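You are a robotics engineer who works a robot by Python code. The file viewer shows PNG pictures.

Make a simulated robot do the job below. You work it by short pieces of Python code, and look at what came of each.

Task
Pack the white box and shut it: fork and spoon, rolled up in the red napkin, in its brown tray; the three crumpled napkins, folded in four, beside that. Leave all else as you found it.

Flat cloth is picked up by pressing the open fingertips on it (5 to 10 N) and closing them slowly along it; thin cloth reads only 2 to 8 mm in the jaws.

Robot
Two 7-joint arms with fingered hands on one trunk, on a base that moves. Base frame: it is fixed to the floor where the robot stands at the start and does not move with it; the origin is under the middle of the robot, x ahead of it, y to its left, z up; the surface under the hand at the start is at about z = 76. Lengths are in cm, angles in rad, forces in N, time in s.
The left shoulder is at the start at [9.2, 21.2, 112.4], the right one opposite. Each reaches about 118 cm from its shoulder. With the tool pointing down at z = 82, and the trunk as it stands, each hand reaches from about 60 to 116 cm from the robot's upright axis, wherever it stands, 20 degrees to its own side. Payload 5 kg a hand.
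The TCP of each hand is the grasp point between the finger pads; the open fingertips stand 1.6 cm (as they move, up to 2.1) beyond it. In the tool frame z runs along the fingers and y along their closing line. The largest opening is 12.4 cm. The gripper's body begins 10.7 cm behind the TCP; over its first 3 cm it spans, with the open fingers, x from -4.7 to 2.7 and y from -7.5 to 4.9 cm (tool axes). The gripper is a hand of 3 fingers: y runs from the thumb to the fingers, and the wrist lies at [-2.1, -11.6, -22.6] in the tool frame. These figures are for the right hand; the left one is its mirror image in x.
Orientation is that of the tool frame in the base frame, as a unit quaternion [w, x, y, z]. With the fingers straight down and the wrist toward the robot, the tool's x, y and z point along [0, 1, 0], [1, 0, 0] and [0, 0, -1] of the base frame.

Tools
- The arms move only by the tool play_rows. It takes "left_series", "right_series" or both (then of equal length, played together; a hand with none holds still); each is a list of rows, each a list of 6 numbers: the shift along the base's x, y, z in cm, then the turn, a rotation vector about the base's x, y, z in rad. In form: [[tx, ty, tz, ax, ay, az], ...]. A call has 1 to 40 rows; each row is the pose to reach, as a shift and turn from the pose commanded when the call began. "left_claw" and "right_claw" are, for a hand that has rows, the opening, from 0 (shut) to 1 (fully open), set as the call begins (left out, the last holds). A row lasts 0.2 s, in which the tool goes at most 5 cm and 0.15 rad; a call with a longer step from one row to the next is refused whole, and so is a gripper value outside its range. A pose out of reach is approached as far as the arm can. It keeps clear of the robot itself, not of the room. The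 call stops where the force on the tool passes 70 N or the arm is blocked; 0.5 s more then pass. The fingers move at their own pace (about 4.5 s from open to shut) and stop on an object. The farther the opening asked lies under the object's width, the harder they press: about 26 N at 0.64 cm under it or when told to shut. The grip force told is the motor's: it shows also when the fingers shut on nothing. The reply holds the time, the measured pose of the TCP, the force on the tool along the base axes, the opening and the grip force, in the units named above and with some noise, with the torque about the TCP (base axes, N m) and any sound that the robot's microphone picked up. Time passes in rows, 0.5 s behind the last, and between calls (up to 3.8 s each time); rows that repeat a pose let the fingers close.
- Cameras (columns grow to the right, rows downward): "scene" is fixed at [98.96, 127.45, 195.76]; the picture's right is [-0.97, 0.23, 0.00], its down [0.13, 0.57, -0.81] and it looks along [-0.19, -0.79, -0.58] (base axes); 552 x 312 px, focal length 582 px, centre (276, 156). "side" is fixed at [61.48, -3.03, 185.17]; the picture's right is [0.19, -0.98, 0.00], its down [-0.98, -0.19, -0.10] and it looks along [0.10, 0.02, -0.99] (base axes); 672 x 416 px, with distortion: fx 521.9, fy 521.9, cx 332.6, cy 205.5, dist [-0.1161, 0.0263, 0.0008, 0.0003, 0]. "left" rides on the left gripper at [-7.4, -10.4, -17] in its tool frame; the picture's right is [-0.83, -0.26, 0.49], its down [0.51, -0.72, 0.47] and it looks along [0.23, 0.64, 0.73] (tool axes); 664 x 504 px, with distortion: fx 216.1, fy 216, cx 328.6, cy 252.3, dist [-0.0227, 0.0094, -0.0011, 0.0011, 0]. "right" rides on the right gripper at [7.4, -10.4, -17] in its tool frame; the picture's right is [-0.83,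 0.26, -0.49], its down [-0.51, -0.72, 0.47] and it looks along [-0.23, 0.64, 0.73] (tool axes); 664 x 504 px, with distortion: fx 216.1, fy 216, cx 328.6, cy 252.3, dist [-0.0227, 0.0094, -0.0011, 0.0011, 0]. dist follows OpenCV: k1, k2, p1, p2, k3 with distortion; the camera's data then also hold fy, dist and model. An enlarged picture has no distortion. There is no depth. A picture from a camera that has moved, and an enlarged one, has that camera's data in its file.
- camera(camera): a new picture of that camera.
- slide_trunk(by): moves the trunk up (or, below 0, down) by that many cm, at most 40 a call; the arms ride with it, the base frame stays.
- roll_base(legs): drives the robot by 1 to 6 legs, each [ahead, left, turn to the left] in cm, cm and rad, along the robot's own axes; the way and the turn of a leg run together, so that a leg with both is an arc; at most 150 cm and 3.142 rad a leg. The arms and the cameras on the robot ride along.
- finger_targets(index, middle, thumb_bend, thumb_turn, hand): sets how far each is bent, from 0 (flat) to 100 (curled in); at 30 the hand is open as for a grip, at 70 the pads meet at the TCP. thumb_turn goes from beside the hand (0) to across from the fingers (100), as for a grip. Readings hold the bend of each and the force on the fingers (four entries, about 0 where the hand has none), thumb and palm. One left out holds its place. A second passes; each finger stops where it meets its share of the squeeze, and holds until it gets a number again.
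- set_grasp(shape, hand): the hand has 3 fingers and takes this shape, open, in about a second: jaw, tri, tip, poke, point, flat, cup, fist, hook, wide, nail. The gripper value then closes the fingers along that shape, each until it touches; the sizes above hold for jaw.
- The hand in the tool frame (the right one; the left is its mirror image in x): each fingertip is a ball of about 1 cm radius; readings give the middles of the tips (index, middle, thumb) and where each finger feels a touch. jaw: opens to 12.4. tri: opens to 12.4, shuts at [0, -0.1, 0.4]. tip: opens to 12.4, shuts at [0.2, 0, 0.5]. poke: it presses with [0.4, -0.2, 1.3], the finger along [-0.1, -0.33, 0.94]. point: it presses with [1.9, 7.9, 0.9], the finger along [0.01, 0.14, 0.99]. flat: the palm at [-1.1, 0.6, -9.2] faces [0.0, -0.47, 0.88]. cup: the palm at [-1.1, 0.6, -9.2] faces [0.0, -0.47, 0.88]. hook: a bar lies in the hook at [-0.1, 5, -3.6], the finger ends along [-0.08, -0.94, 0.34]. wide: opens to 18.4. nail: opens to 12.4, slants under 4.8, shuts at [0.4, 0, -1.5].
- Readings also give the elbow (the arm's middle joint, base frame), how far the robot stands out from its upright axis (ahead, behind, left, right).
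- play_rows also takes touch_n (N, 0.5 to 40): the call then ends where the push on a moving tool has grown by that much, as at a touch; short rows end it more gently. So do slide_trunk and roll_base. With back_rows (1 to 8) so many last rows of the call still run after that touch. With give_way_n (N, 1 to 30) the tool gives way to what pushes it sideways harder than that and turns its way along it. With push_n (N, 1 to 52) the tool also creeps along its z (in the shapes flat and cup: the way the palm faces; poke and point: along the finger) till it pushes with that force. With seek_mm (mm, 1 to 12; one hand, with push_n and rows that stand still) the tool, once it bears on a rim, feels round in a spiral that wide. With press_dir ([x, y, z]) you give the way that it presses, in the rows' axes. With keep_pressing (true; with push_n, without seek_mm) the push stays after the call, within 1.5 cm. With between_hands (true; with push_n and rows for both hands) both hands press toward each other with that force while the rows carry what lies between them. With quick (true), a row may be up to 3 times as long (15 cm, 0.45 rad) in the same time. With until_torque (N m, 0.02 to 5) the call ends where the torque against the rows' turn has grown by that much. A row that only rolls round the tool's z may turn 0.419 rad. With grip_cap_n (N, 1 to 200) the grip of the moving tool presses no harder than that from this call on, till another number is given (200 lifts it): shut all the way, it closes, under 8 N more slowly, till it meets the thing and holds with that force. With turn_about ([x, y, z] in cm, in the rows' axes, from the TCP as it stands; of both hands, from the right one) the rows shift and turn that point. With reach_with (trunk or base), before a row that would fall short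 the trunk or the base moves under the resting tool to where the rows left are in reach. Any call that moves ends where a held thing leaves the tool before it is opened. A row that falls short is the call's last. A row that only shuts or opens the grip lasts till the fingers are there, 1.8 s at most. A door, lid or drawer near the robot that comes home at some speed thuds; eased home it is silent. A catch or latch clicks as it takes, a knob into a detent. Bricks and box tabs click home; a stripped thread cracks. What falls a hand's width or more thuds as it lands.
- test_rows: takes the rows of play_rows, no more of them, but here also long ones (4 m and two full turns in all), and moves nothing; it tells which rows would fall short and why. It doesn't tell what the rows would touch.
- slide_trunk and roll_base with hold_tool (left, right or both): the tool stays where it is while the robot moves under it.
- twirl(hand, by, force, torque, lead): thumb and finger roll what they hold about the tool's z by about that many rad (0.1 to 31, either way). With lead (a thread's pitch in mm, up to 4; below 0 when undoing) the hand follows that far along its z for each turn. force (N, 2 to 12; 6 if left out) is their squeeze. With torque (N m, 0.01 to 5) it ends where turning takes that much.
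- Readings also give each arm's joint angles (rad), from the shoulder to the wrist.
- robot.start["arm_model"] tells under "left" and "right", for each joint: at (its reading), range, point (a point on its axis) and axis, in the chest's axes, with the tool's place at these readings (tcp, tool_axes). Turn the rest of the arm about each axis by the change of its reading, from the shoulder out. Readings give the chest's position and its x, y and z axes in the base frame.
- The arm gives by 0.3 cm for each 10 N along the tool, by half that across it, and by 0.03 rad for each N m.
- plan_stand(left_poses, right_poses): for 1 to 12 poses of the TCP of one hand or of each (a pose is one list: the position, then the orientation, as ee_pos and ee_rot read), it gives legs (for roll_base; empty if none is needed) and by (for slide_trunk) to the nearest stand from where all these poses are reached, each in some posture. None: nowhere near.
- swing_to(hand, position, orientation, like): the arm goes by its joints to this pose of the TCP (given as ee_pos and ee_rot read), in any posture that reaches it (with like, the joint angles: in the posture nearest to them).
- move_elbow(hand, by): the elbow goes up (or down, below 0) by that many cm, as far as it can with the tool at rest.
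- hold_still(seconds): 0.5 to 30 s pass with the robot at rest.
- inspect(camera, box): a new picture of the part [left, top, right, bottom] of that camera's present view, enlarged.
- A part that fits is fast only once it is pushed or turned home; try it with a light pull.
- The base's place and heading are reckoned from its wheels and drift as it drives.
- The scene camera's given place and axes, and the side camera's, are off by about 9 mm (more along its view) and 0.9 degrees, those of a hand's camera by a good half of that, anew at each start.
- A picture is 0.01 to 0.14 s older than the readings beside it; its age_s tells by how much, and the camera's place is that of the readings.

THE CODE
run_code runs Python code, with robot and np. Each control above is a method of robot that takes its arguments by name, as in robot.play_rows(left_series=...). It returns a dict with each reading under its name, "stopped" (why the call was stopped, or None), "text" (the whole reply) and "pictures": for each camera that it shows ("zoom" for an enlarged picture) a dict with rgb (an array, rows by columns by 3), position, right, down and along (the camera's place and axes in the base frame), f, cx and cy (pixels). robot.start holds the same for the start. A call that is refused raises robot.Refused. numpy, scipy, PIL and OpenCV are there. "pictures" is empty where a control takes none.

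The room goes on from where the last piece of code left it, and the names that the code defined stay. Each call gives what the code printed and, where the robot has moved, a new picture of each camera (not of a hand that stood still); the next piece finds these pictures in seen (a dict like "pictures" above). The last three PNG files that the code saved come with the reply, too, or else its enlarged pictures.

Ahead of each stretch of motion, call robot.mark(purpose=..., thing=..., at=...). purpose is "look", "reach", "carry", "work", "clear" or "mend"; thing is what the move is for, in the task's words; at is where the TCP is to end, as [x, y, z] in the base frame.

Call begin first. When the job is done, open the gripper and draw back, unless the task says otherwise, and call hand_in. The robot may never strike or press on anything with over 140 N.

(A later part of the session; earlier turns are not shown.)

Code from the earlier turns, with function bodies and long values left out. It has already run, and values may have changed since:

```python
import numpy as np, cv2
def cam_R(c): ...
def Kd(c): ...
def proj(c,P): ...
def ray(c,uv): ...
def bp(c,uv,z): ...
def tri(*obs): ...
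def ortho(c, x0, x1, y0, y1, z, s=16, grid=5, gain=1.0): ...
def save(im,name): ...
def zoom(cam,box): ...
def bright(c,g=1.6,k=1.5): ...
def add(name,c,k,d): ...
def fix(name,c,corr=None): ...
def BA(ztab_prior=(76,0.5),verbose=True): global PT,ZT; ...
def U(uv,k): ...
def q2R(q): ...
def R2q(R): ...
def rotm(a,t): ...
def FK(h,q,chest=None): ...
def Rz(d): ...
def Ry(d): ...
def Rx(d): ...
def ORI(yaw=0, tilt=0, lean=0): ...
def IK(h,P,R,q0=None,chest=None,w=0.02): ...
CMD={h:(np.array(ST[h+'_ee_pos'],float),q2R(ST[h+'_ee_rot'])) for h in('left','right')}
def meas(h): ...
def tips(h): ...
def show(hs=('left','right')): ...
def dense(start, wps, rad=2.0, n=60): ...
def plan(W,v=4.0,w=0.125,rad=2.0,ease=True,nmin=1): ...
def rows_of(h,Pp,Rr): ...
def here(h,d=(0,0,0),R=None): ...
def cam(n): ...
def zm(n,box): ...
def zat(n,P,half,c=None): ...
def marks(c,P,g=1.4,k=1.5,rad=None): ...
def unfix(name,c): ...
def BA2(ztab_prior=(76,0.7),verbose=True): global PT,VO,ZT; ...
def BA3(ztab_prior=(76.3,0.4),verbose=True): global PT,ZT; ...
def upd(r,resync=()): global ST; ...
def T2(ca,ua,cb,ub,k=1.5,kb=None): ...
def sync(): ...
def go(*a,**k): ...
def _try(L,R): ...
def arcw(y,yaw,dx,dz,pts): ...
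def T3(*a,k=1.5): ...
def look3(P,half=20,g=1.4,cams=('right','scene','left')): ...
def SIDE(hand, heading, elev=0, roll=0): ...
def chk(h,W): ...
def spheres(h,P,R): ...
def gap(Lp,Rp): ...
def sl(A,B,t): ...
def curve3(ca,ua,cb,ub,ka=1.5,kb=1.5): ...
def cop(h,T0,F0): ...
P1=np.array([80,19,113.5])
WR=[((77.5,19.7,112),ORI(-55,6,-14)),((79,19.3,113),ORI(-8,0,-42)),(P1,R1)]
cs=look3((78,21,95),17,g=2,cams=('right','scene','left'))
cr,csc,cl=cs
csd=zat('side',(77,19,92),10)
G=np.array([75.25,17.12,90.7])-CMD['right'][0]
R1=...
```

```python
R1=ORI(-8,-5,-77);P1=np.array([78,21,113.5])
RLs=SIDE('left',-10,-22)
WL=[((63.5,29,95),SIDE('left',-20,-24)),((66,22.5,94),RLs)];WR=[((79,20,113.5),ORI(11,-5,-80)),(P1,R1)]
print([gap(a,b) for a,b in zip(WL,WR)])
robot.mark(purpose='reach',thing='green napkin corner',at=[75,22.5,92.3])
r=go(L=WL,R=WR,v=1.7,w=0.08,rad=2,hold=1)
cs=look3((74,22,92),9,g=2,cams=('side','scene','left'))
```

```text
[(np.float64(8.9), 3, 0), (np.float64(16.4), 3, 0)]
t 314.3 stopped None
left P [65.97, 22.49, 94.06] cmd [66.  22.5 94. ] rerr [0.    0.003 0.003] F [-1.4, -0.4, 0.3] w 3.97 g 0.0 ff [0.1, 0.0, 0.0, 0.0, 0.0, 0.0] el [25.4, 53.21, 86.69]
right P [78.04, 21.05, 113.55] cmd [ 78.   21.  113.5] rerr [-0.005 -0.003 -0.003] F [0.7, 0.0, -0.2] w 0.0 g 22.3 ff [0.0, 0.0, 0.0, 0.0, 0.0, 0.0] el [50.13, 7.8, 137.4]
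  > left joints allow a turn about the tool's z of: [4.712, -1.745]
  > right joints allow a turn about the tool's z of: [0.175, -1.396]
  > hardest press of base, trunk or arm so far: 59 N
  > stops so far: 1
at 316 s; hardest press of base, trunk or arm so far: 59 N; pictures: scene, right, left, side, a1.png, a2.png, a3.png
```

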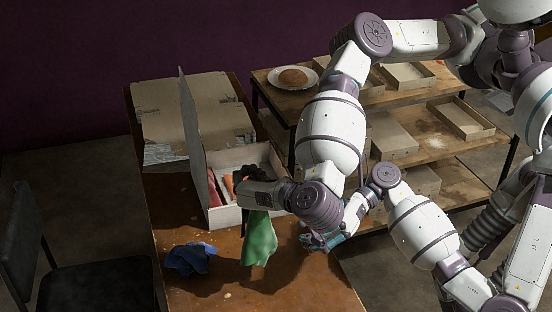

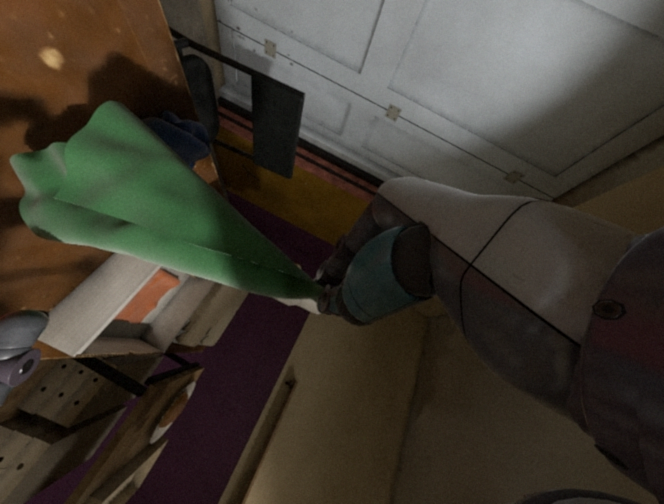

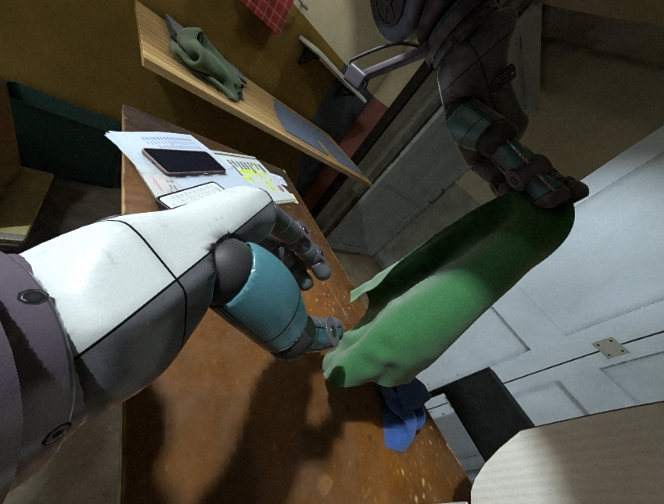

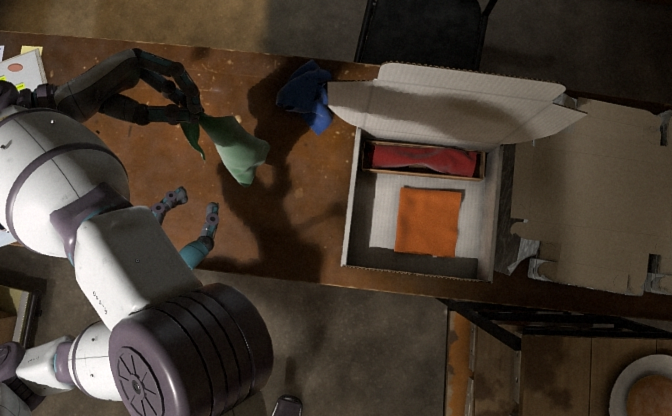

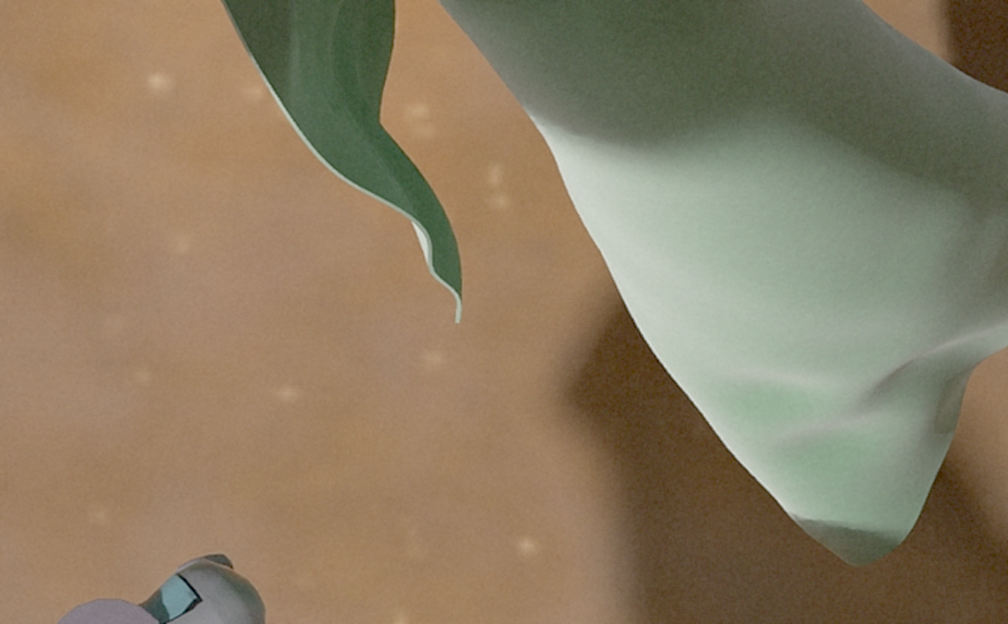

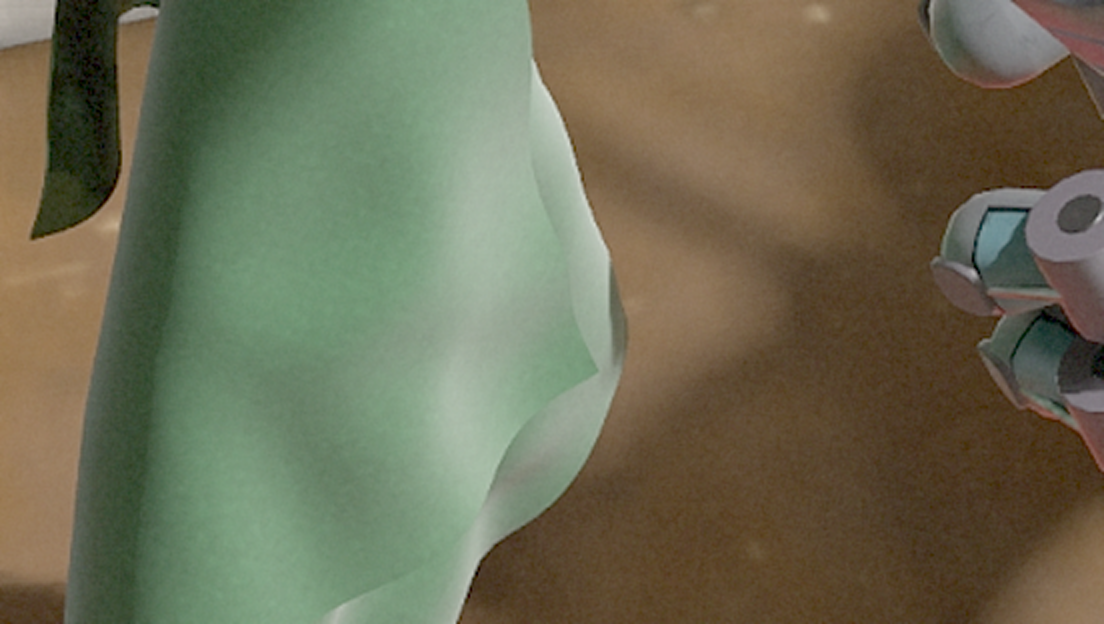

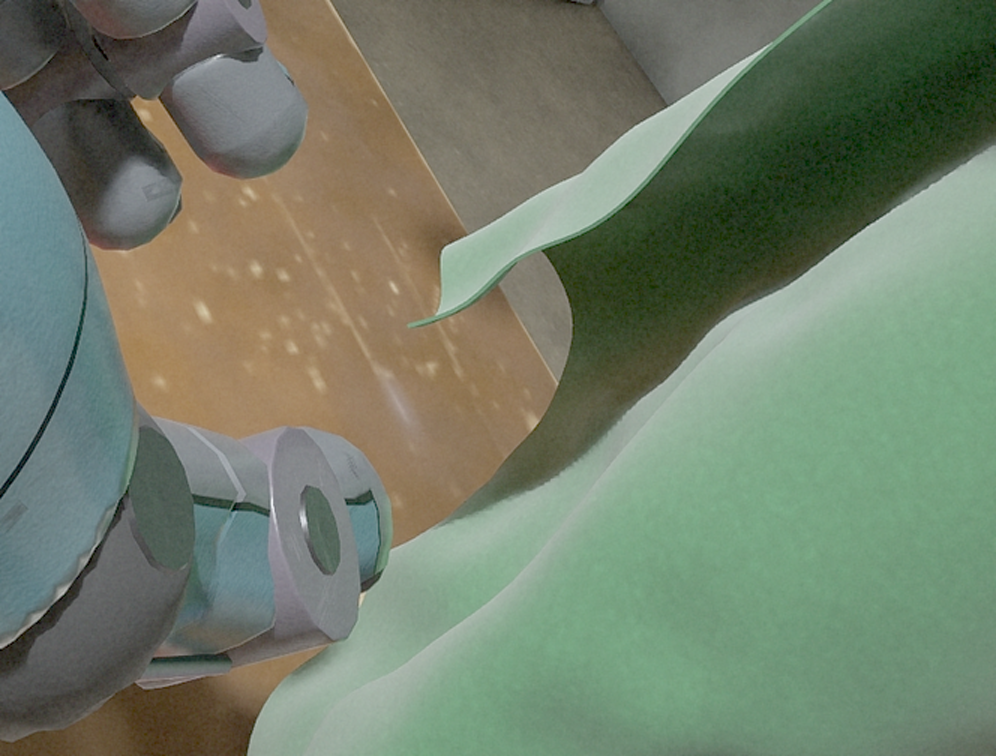

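```python
csd,csc,cl=cs
print('G1',tri((cl,U((408,326),1.5)),(csc,U((598,371),2)),(csd,U((458,323),1.5))))
print('G1 l-sc',tri((cl,U((408,326),1.5)),(csc,U((598,371),2))))
print('up');curve3(csc,[(585,340),(573,290),(550,220),(535,160)],cl,[(408,326),(440,317),(480,295),(520,257),(560,240),(620,207),(670,150),(720,95),(830,0)],ka=2)
print('low');curve3(csc,[(560,397),(520,430),(497,475),(482,520)],csd,[(458,323),(461,280),(452,225),(425,180),(380,122),(395,30)],ka=2,kb=1.5)
```

```text
G1 (array([73.58, 23.28, 91.43]), [array([18.5,  6.7]), array([ 3.3, 10.1]), array([-6.5,  8.7])])
G1 l-sc (array([73.38, 23.33, 91.49]), [array([14.6,  4.2]), array([9.7, 8.8])])
up
(585, 340) [73.97 23.52 92.89] [494. 282.] 0.1
(573, 290) [74.17 23.52 94.02] [542. 248.] 0.2
(550, 220) [74.52 23.35 95.46] [612. 211.] 0.1
(535, 160) [74.86 23.72 97.17] [680. 139.] 0.1
low
(560, 397) [74.31 23.23 91.42] [460. 299.] 0.1
(520, 430) [75.03 23.51 91.1 ] [458. 262.] 0.1
(497, 475) [75.47 23.82 90.49] [455. 242.] 0.2
(482, 520) [75.78 24.1  89.81] [453. 230.] 0.2
at 316 s; hardest press of base, trunk or arm so far: 59 N; pictures: none, as the robot has not moved
```

```python
r=go(L=[((71,23.4,93.2),RLs),((75.15,23.65,92.8),RLs)],lc=3.0,v=1.6,rad=1.5)
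cs=look3((75,23,92),7,g=2,cams=('side','scene','left'));print(tips('left'))
```

```text
t 319.3 stopped None
left P [75.12, 23.68, 92.77] cmd [75.15 23.65 92.8 ] rerr [-0.    -0.003 -0.004] F [-1.6, -0.3, 0.3] w 2.94 g 0.1 ff [0.0, 0.0, 0.0, 0.1, 0.0, 0.0] el [26.28, 49.88, 85.59]
  > left joints allow a turn about the tool's z of: [3.665, -1.92]
  > hardest press of base, trunk or arm so far: 59 N
  > stops so far: 1
[[76.32166261 26.03371511 93.35815998]
 [75.41748786 26.07543133 91.06749898]
 [75.02515648 20.95338271 92.69884628]]
at 319 s; hardest press of base, trunk or arm so far: 59 N; pictures: scene, left, side, a1.png, a2.png, a3.png
```

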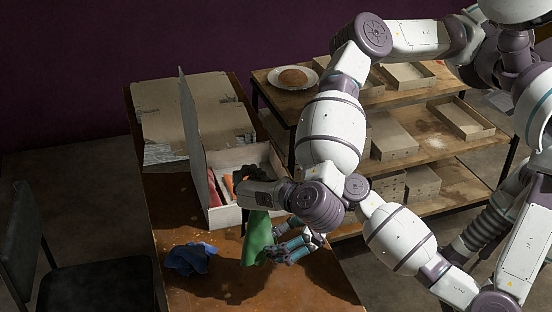

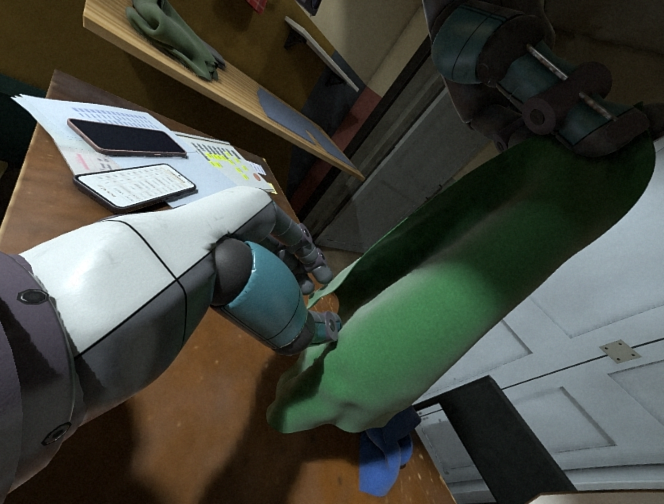

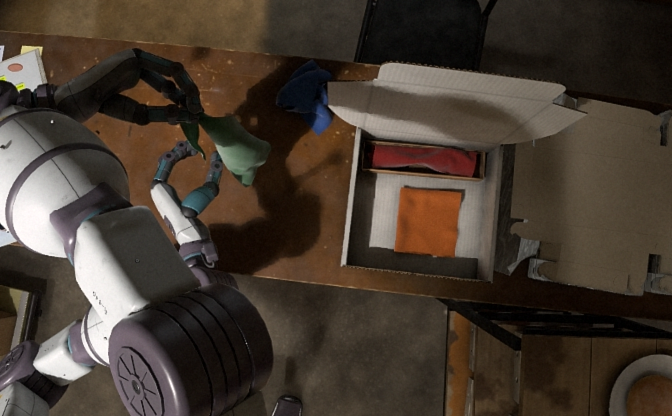

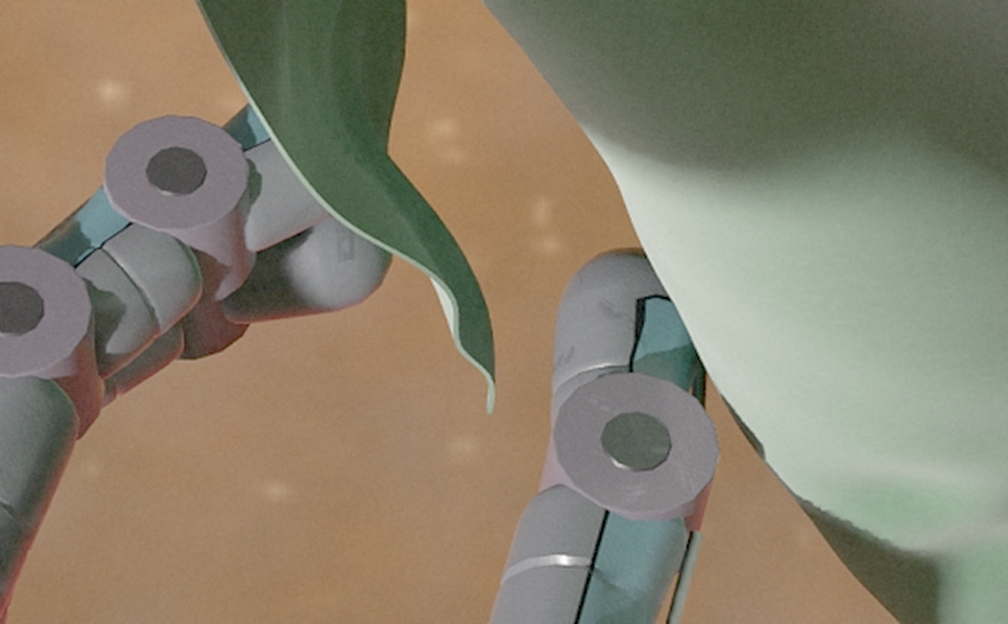

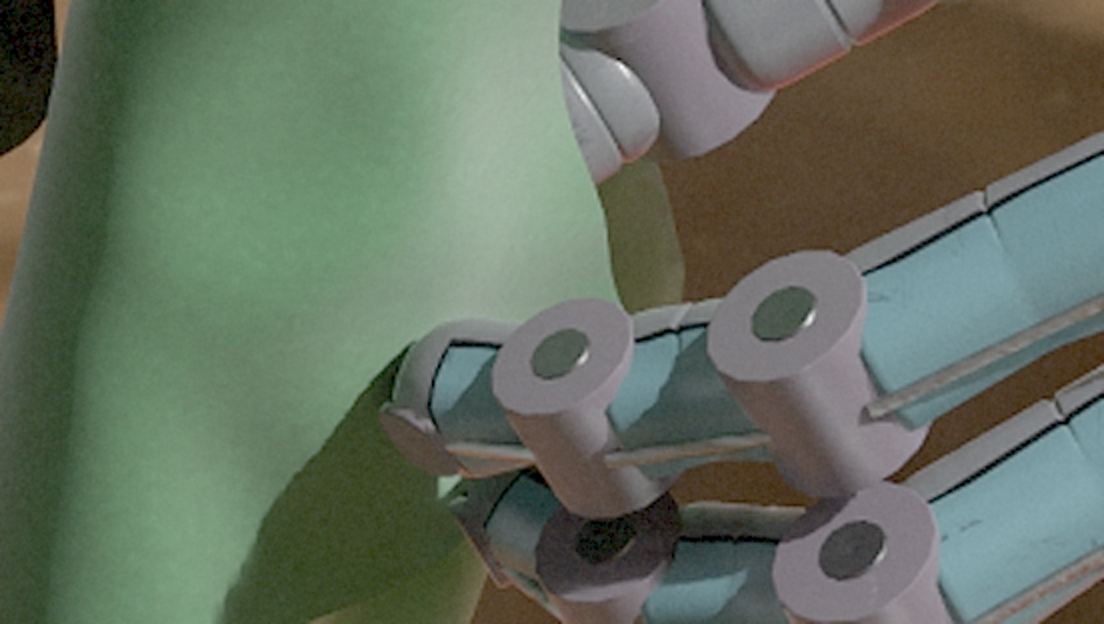

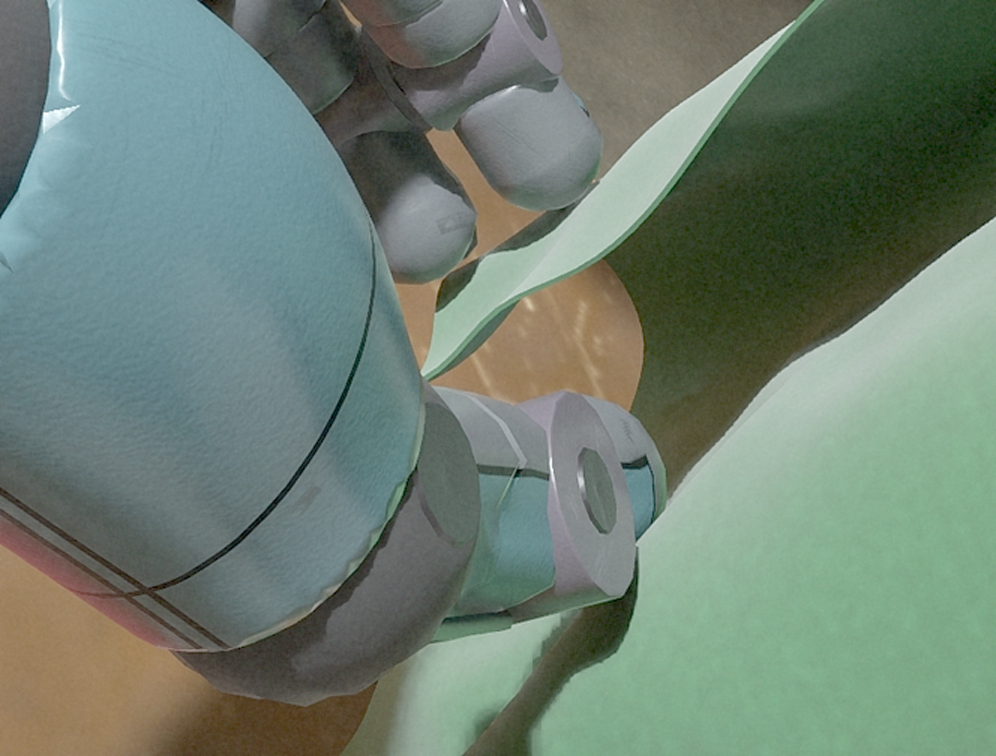

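```python
r=go(L=[here('left',(-0.1,0,0))],lc=0,nmin=6,grip_cap_n=22)
PL0,RL0=CMD['left'];PR0,RR0=CMD['right']
d0=PL0-PR0;D=np.linalg.norm(d0);print(D)
PR1=np.array([66,15,104.5]);RL1=ORI(-10,15);RR1=ORI(18,15,-12)
WL=[];WR=[]
for t in np.linspace(0,1,9)[1:]:
    s=t**1.5
    u=(1-s)*d0/D+s*np.array([0,1,0]);u/=np.linalg.norm(u)
    p=PR0+(PR1-PR0)*np.array([t,t,t**2.5])
    WR.append((p,sl(RR0,RR1,1-(1-t)**1.8)));WL.append((p+u*(D-0.8*np.sin(np.pi*t)-0.1*t),sl(RL0,RL1,s)))
    print(p.round(1),WL[-1][0].round(1),gap(WL[-1],WR[-1]))
go(L=WL,R=WR,v=2.2,w=0.12,rad=1,test=True)
```

```text
t 322.2 stopped None
left P [75.02, 23.69, 92.75] cmd [75.05 23.65 92.8 ] rerr [-0.    -0.003 -0.004] F [-1.3, -0.2, 0.5] w 0.0 g 22.0 ff [0.1, 0.1, 0.0, 0.0, 0.0, 0.0] el [26.28, 49.88, 85.59]
  > left joints allow a turn about the tool's z of: [3.665, -1.92]
  > hardest press of base, trunk or arm so far: 59 N
  > stops so far: 1
21.112283154599844
[ 76.5  20.3 113.5] [73.6 23.8 93.2] (np.float64(14.4), 0, 4)
[ 75.   19.5 113.3] [72.2 24.9 93.6] (np.float64(12.9), 0, 4)
[ 73.5  18.8 112.8] [70.9 26.7 94.2] (np.float64(11.3), 0, 4)
[ 72.   18.  111.9] [69.6 29.4 95.3] (np.float64(10.0), 0, 4)
[ 70.5  17.3 110.7] [68.6 32.3 97.3] (np.float64(6.5), 0, 0)
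[ 69.   16.5 109.1] [ 67.7  34.8 100. ] (np.float64(3.7), 0, 0)
[ 67.5  15.8 107.1] [ 66.9  36.  102.8] (np.float64(3.7), 0, 0)
[ 66.   15.  104.5] [ 66.   36.  104.5] (np.float64(5.3), 0, 0)
19 rows: every row is in reach
left fingertips at the last pose, as now bent (base frame): [[66.4, 35.2, 104.1], [66.8, 37.4, 104.1], [65.3, 36.3, 103.9]]
right fingertips at the last pose, as now bent (base frame): [[66.5, 15.9, 103.9], [66.9, 13.5, 104.5], [65.6, 14.5, 104.1]]
at 322 s; hardest press of base, trunk or arm so far: 59 N; pictures: scene, left, side
```

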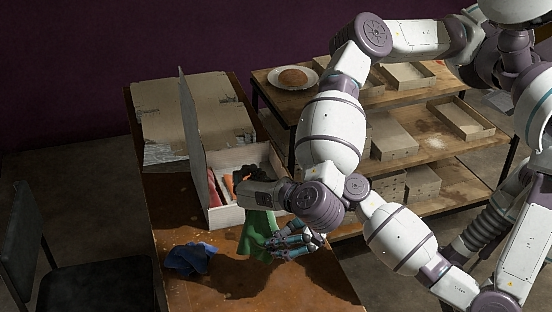

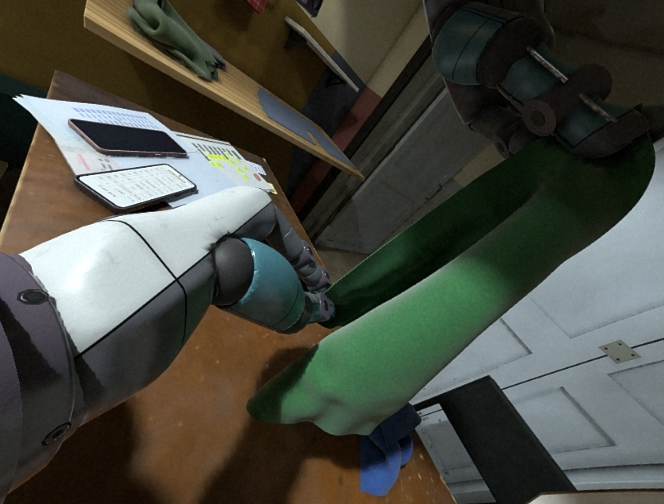

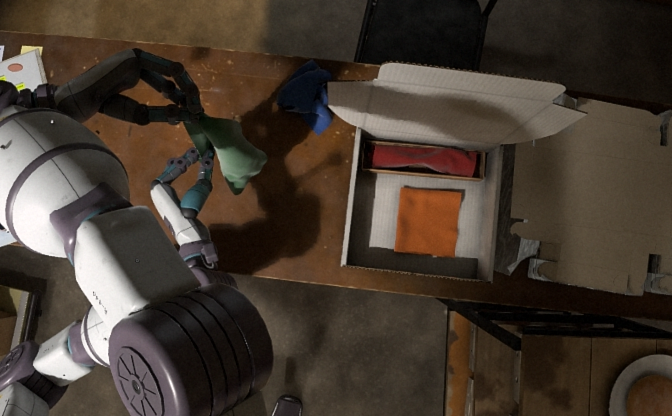

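```python
WL[-1]=(WL[-1][0]+np.array([0,-0.25,0]),WL[-1][1]);WL[-2]=(WL[-2][0]+np.array([0,-0.2,0]),WL[-2][1])
robot.mark(purpose='work',thing='green napkin',at=[66,25,104.5])
r=go(L=WL,R=WR,v=2.0,w=0.12,rad=1,hold=1)
cs=look3((66,25,94),22,g=1.9,cams=('right','scene','left'))
```

```text
t 326.8 stopped None
left P [65.95, 35.57, 104.56] cmd [ 66.    35.76 104.5 ] rerr [-0.001 -0.001 -0.004] F [-0.1, -3.6, -0.3] w 0.0 g 22.0 ff [0.1, 0.1, 0.0, 0.0, 0.0, 0.0] el [24.29, 76.2, 115.1]
right P [65.94, 15.09, 104.46] cmd [ 66.   15.  104.5] rerr [-0.003  0.005 -0.002] F [0.4, 3.5, -0.4] w 0.0 g 21.3 ff [0.0, 0.0, 0.1, 0.0, 0.0, 0.0] el [49.1, -31.31, 131.0]
  > left joints allow a turn about the tool's z of: [4.014, -1.92]
  > right joints allow a turn about the tool's z of: [1.571, -4.189]
  > hardest press of base, trunk or arm so far: 59 N
  > stops so far: 1
at 328 s; hardest press of base, trunk or arm so far: 59 N; pictures: scene, right, left, side, a1.png, a2.png, a3.png
```

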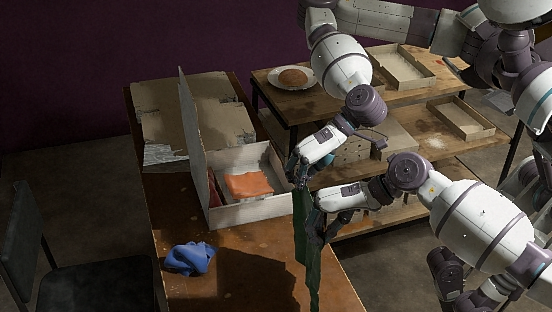

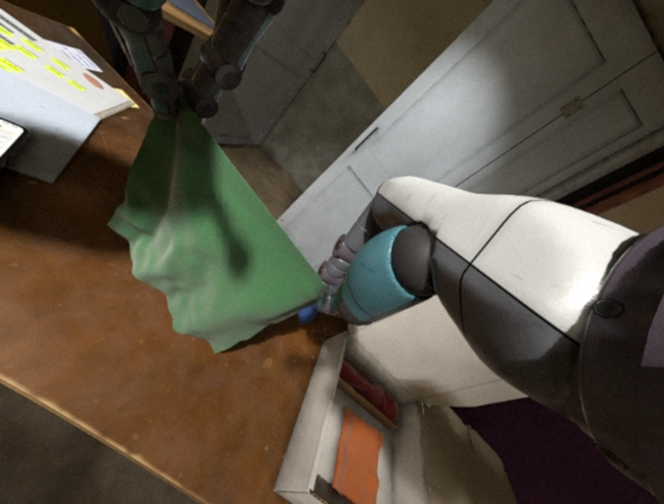

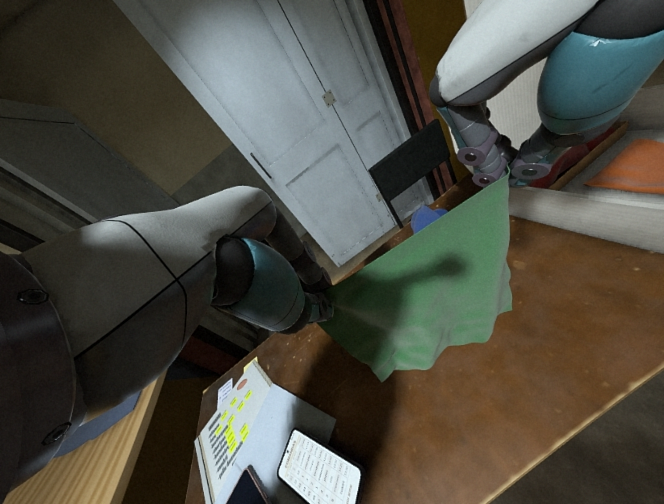

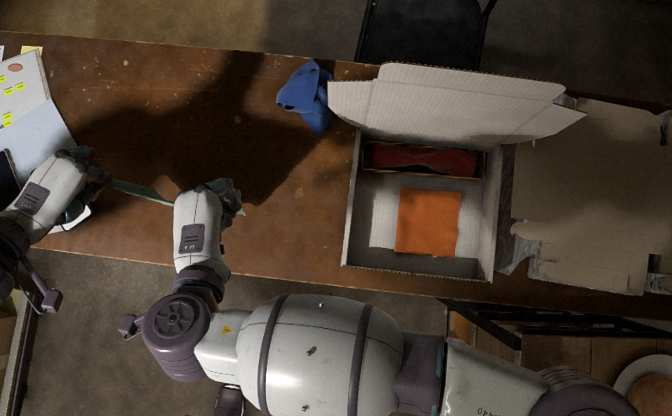

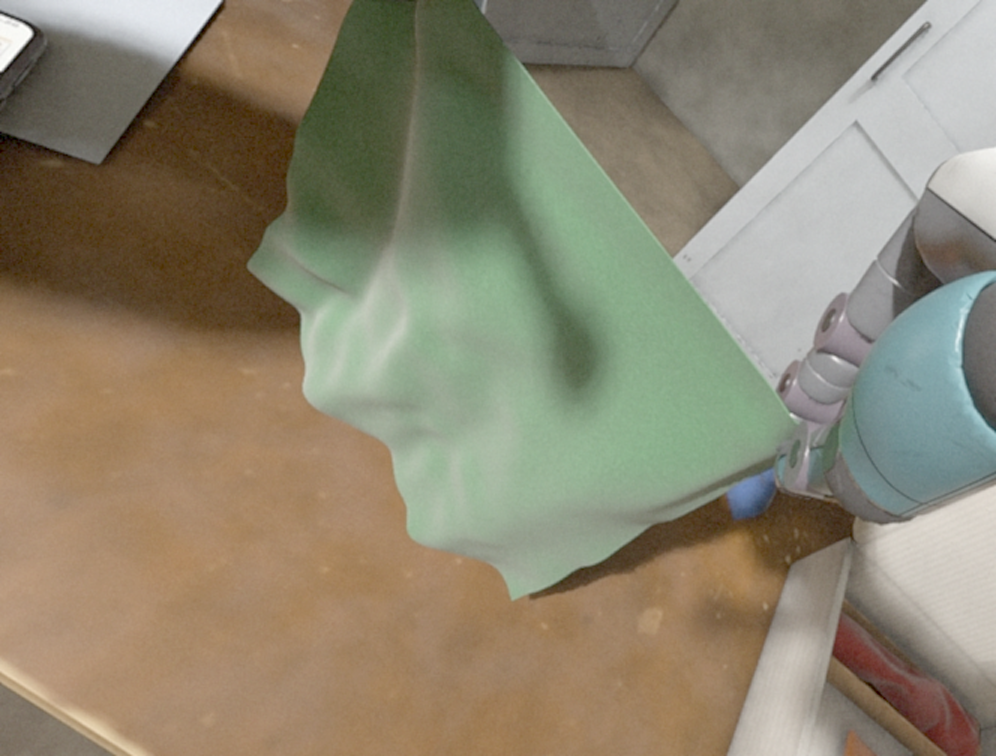

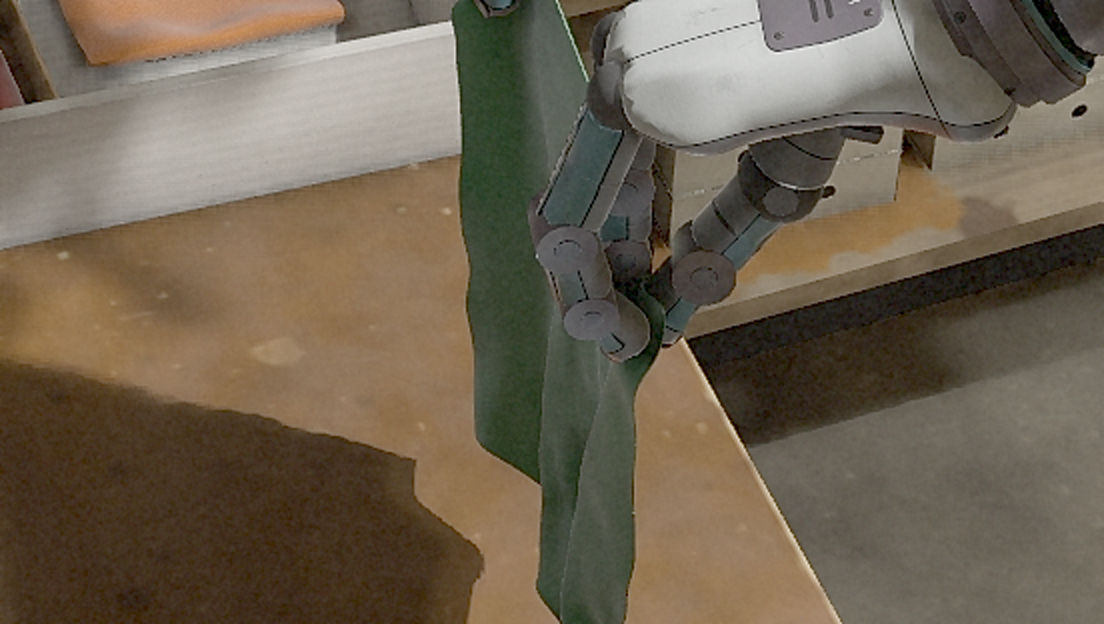

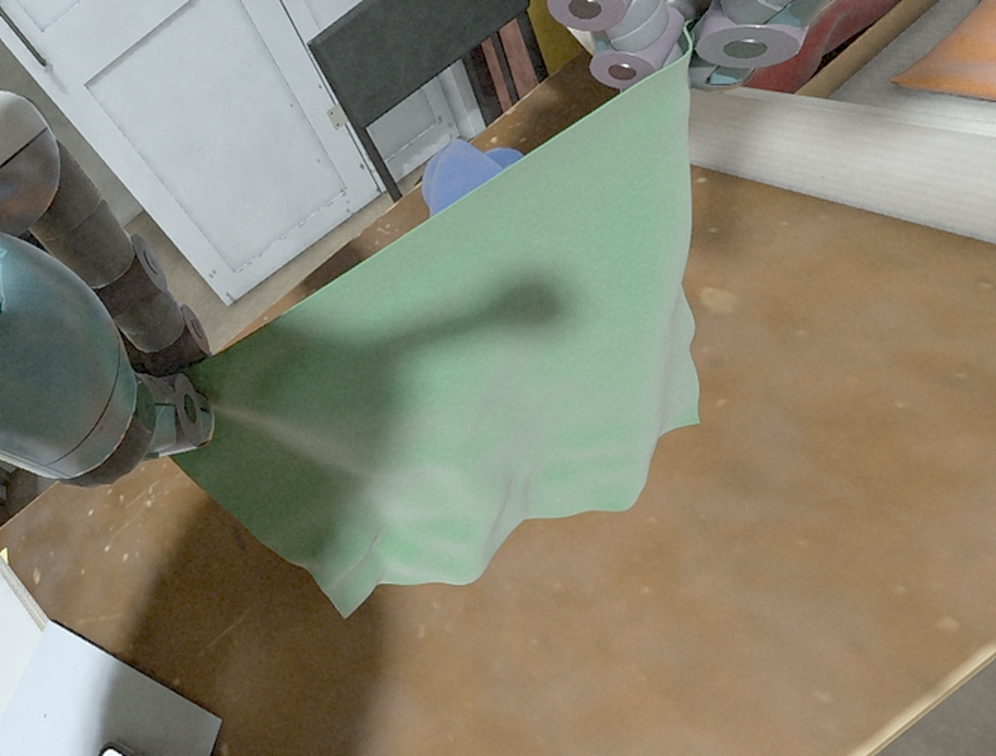

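```python
cr,csc,cl=cs
c2=zat('side',(66,15,81),6);save(bright(c2,1.8,1.5),'b1.png')
print('BR',T3((cr,(513,600)),(cl,(700,423))),tri((cr,U((513,600),1.5)),(cl,U((700,423),1.5)),(csc,U((478,440),2))))
print('BL',T3((cr,(247,266)),(cl,(346,618))))
print('mid',T3((cr,(305,395)),(cl,(475,580))),T3((cr,(410,537)),(cl,(632,508))))
```

```text
BR (array([66.01, 16.14, 80.42]), [array([-4.1,  2.7]), array([-3., -4.])]) (array([66.67, 15.85, 78.58]), [array([-5.1,  4.8]), array([-5.9, -0.5]), array([-2.8, -3.7])])
BL (array([65.9 , 38.16, 85.05]), [array([-9.9,  2.1]), array([-2.6, -7.7])])
mid (array([64.42, 31.37, 83.65]), [array([-6.6,  2.4]), array([-2.7, -5.5])]) (array([63.8 , 22.63, 82.24]), [array([-5.8,  3.2]), array([-3.5, -5.3])])
at 328 s; hardest press of base, trunk or arm so far: 59 N; pictures: b1.png
```

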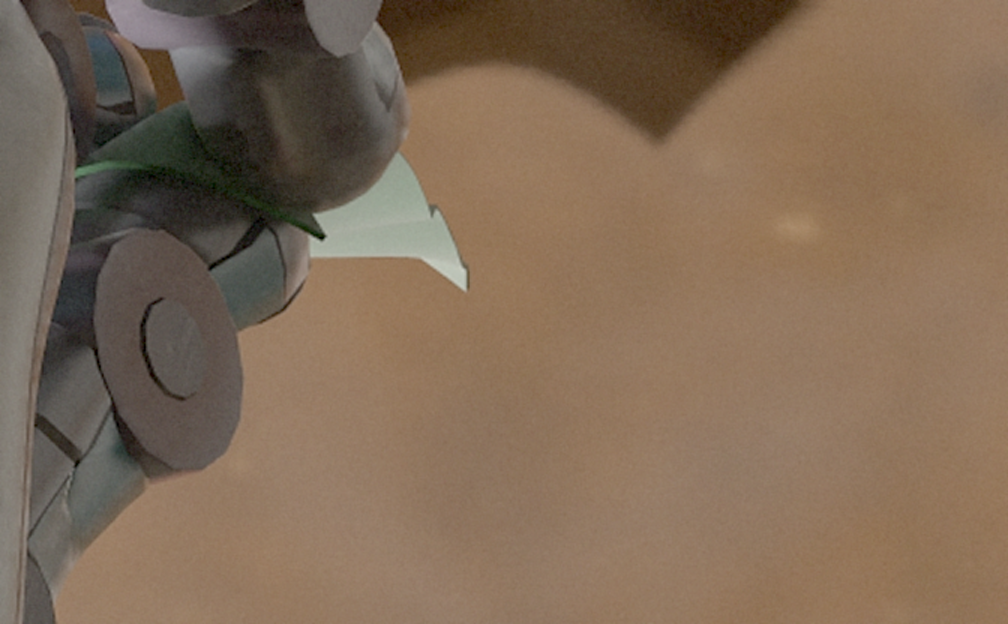

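```python
path=[(66.3,99.6,15),(70,96.7,15),(75,92.5,15),(79.3,87,20)]
WL=[((x,35.3,z),ORI(-10,t)) for x,z,t in path]
WR=[((x,15.25,z+dz),ORI(18,t,-12)) for (x,z,t),dz in zip(path,(2.0,2.0,1.8,1.2))]
robot.mark(purpose='work',thing='green napkin',at=[79.3,25,87])
r=go(L=WL,R=WR,v=1.4,w=0.1,rad=2)
save(ortho(cam('right'),62,86,8,44,76.45,s=24,gain=1.6),'b1.png')
save(ortho(cam('left'),62,86,8,44,76.05,s=24,gain=1.6),'b2.png')
save(ortho(zat('side',(73,26,76),22),62,86,8,44,76.3,s=24,gain=1.6),'b3.png')
```

```text
t 331.9 stopped None
left P [79.32, 35.33, 87.04] cmd [79.3 35.3 87. ] rerr [-0.003  0.001 -0.001] F [-0.6, -0.5, 0.2] w 0.0 g 21.7 ff [0.0, 0.1, 0.1, 0.0, 0.0, 0.0] el [28.48, 70.39, 105.39]
right P [79.25, 15.26, 88.18] cmd [79.3  15.25 88.2 ] rerr [-0.001  0.01   0.002] F [0.4, 0.2, -0.3] w 0.0 g 21.7 ff [0.0, 0.0, 0.0, 0.0, 0.0, 0.1] el [50.49, -28.4, 120.6]
  > left joints allow a turn about the tool's z of: [0.698, -2.269]
  > right joints allow a turn about the tool's z of: [1.92, -1.047]
  > hardest press of base, trunk or arm so far: 59 N
  > stops so far: 1
at 332 s; hardest press of base, trunk or arm so far: 59 N; pictures: scene, right, left, side, b1.png, b2.png, b3.png
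```

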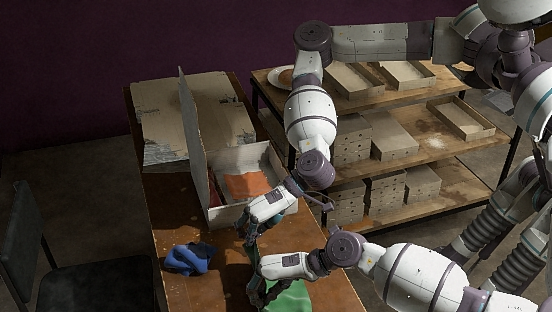

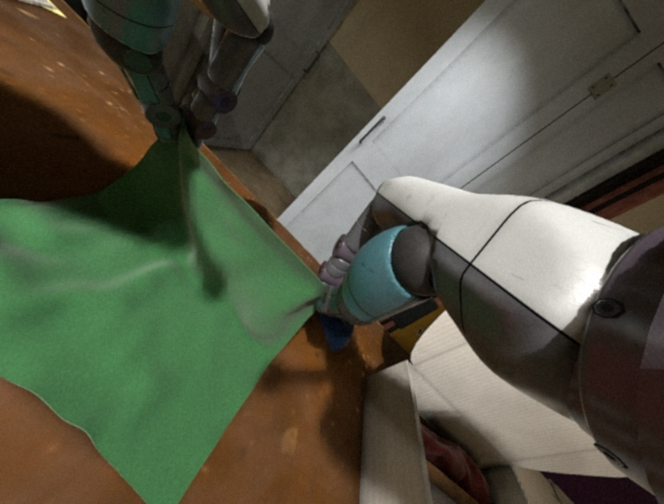

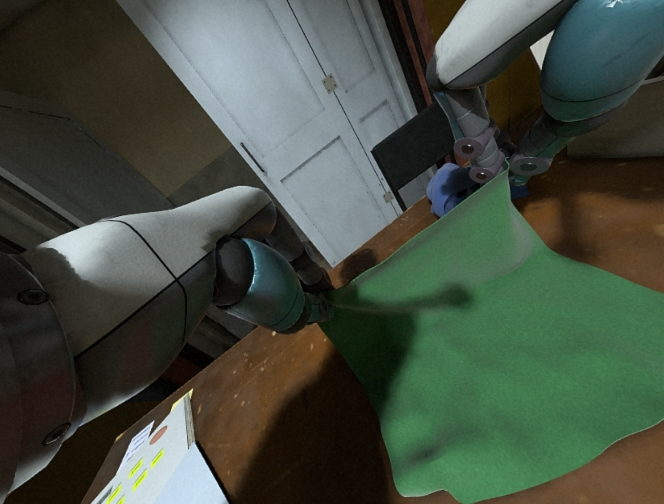

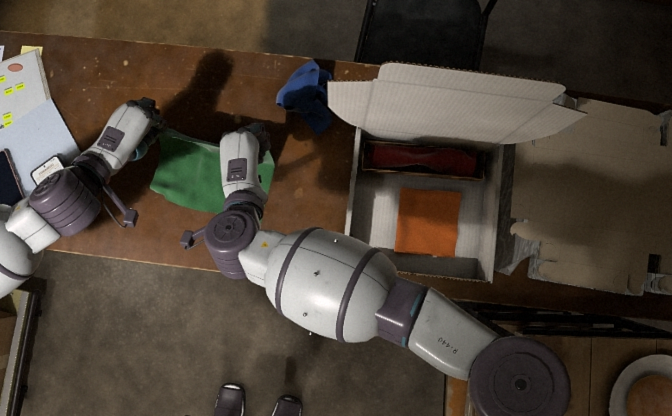

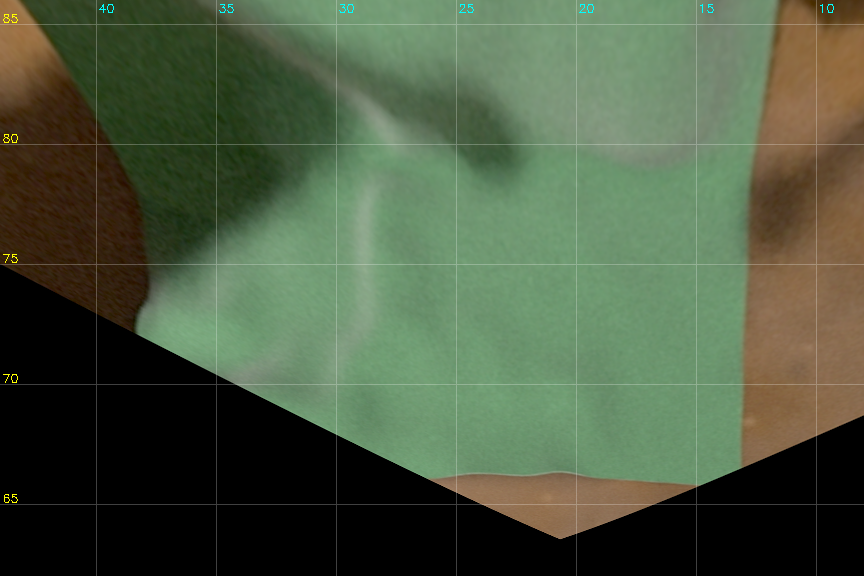

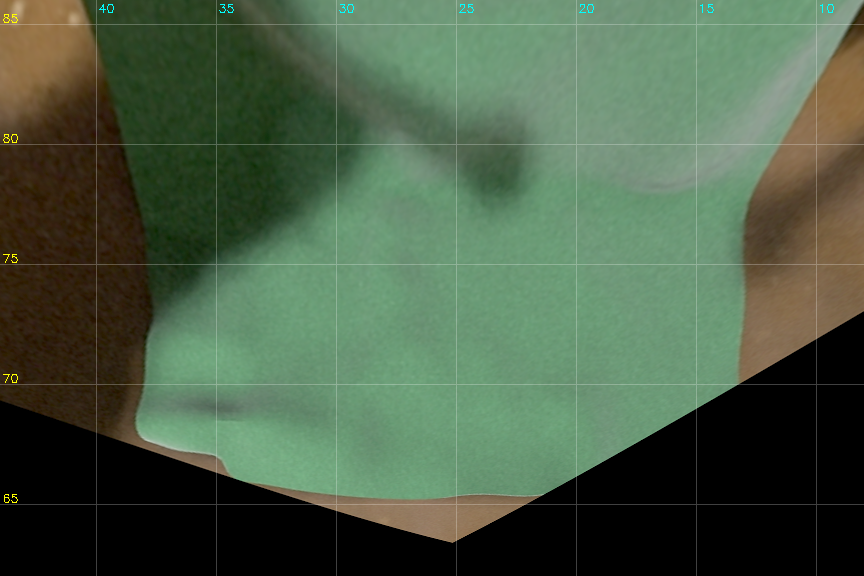

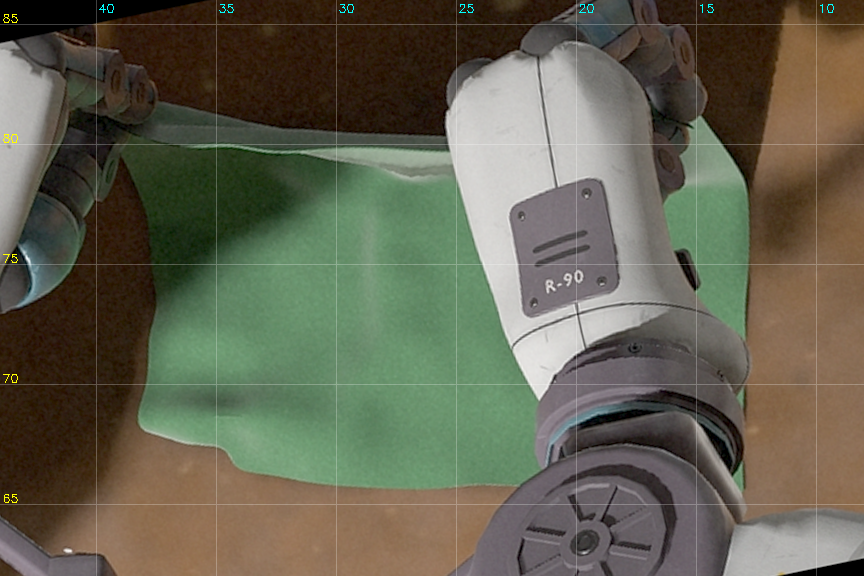

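```python
save(bright(zat('side',(68,35,77),6),1.8,1.5),'b1.png')
save(bright(zm('left',[360,400,500,504]),1.8,1.5),'b2.png')
```

```text
at 332 s; hardest press of base, trunk or arm so far: 59 N; pictures: b1.png, b2.png
```

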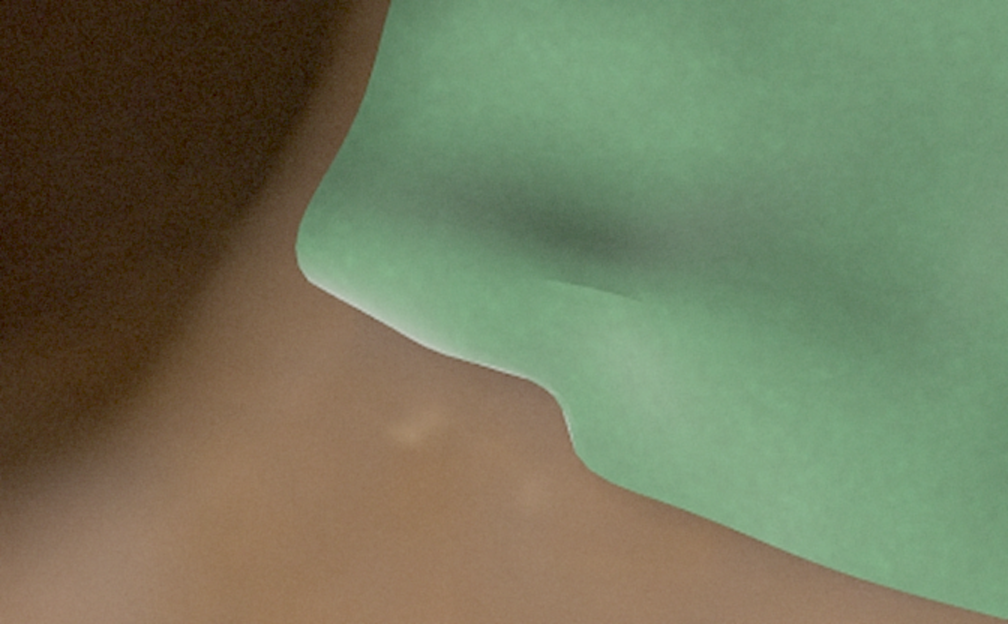

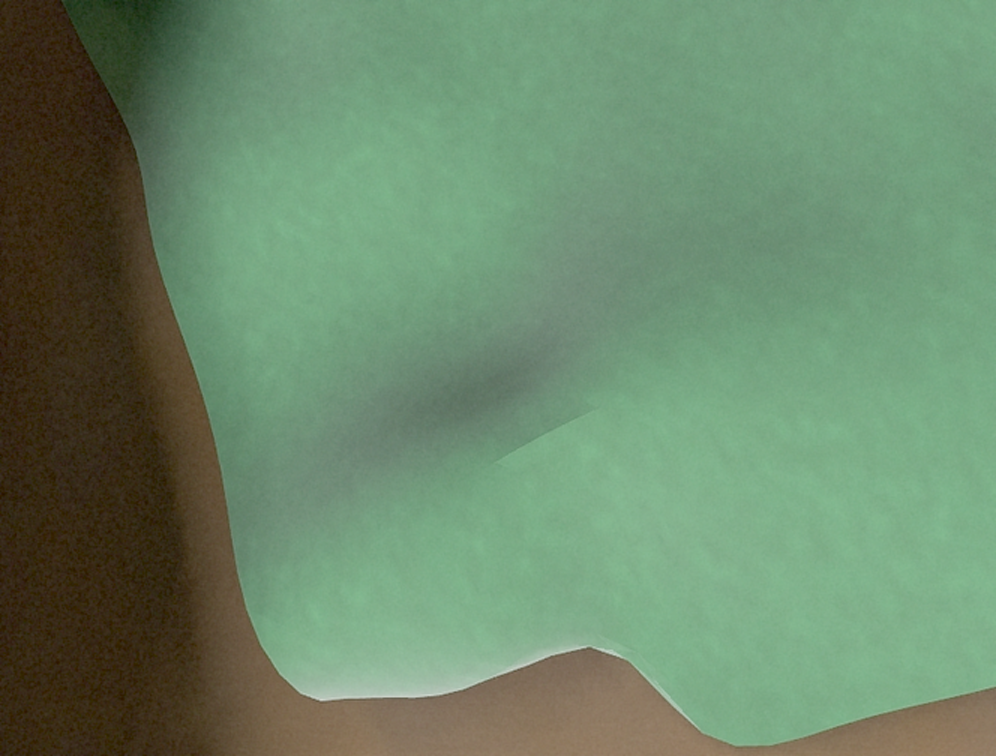

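```python
robot.mark(purpose='mend',thing='green napkin',at=[85.5,25,87])
r=go(L=[((85.5,35.3,87),None)],R=[((85.5,15.25,88),None)],v=1.4)
save(ortho(cam('left'),66,90,8,44,76.05,s=24,gain=1.6),'b2.png')
save(ortho(zat('side',(77,26,76),22),66,90,8,44,76.3,s=24,gain=1.6),'b3.png')
```

```text
t 333.8 stopped None
left P [85.48, 35.26, 87.01] cmd [85.5 35.3 87. ] rerr [-0.001 -0.003  0.001] F [-0.2, 0.2, 0.1] w 0.0 g 22.3 ff [0.0, 0.0, 0.1, 0.1, 0.0, 0.0] el [32.39, 67.59, 104.81]
right P [85.45, 15.21, 88.07] cmd [85.5  15.25 88.  ] rerr [-0.001 -0.002 -0.   ] F [0.3, 0.3, -0.2] w 0.0 g 22.2 ff [0.1, 0.0, 0.0, 0.1, 0.0, 0.0] el [51.32, -26.48, 120.79]
  > left joints allow a turn about the tool's z of: [0.524, -1.745]
  > right joints allow a turn about the tool's z of: [2.094, -0.873]
  > hardest press of base, trunk or arm so far: 59 N
  > stops so far: 1
at 334 s; hardest press of base, trunk or arm so far: 59 N; pictures: scene, right, left, side, b2.png, b3.png
```

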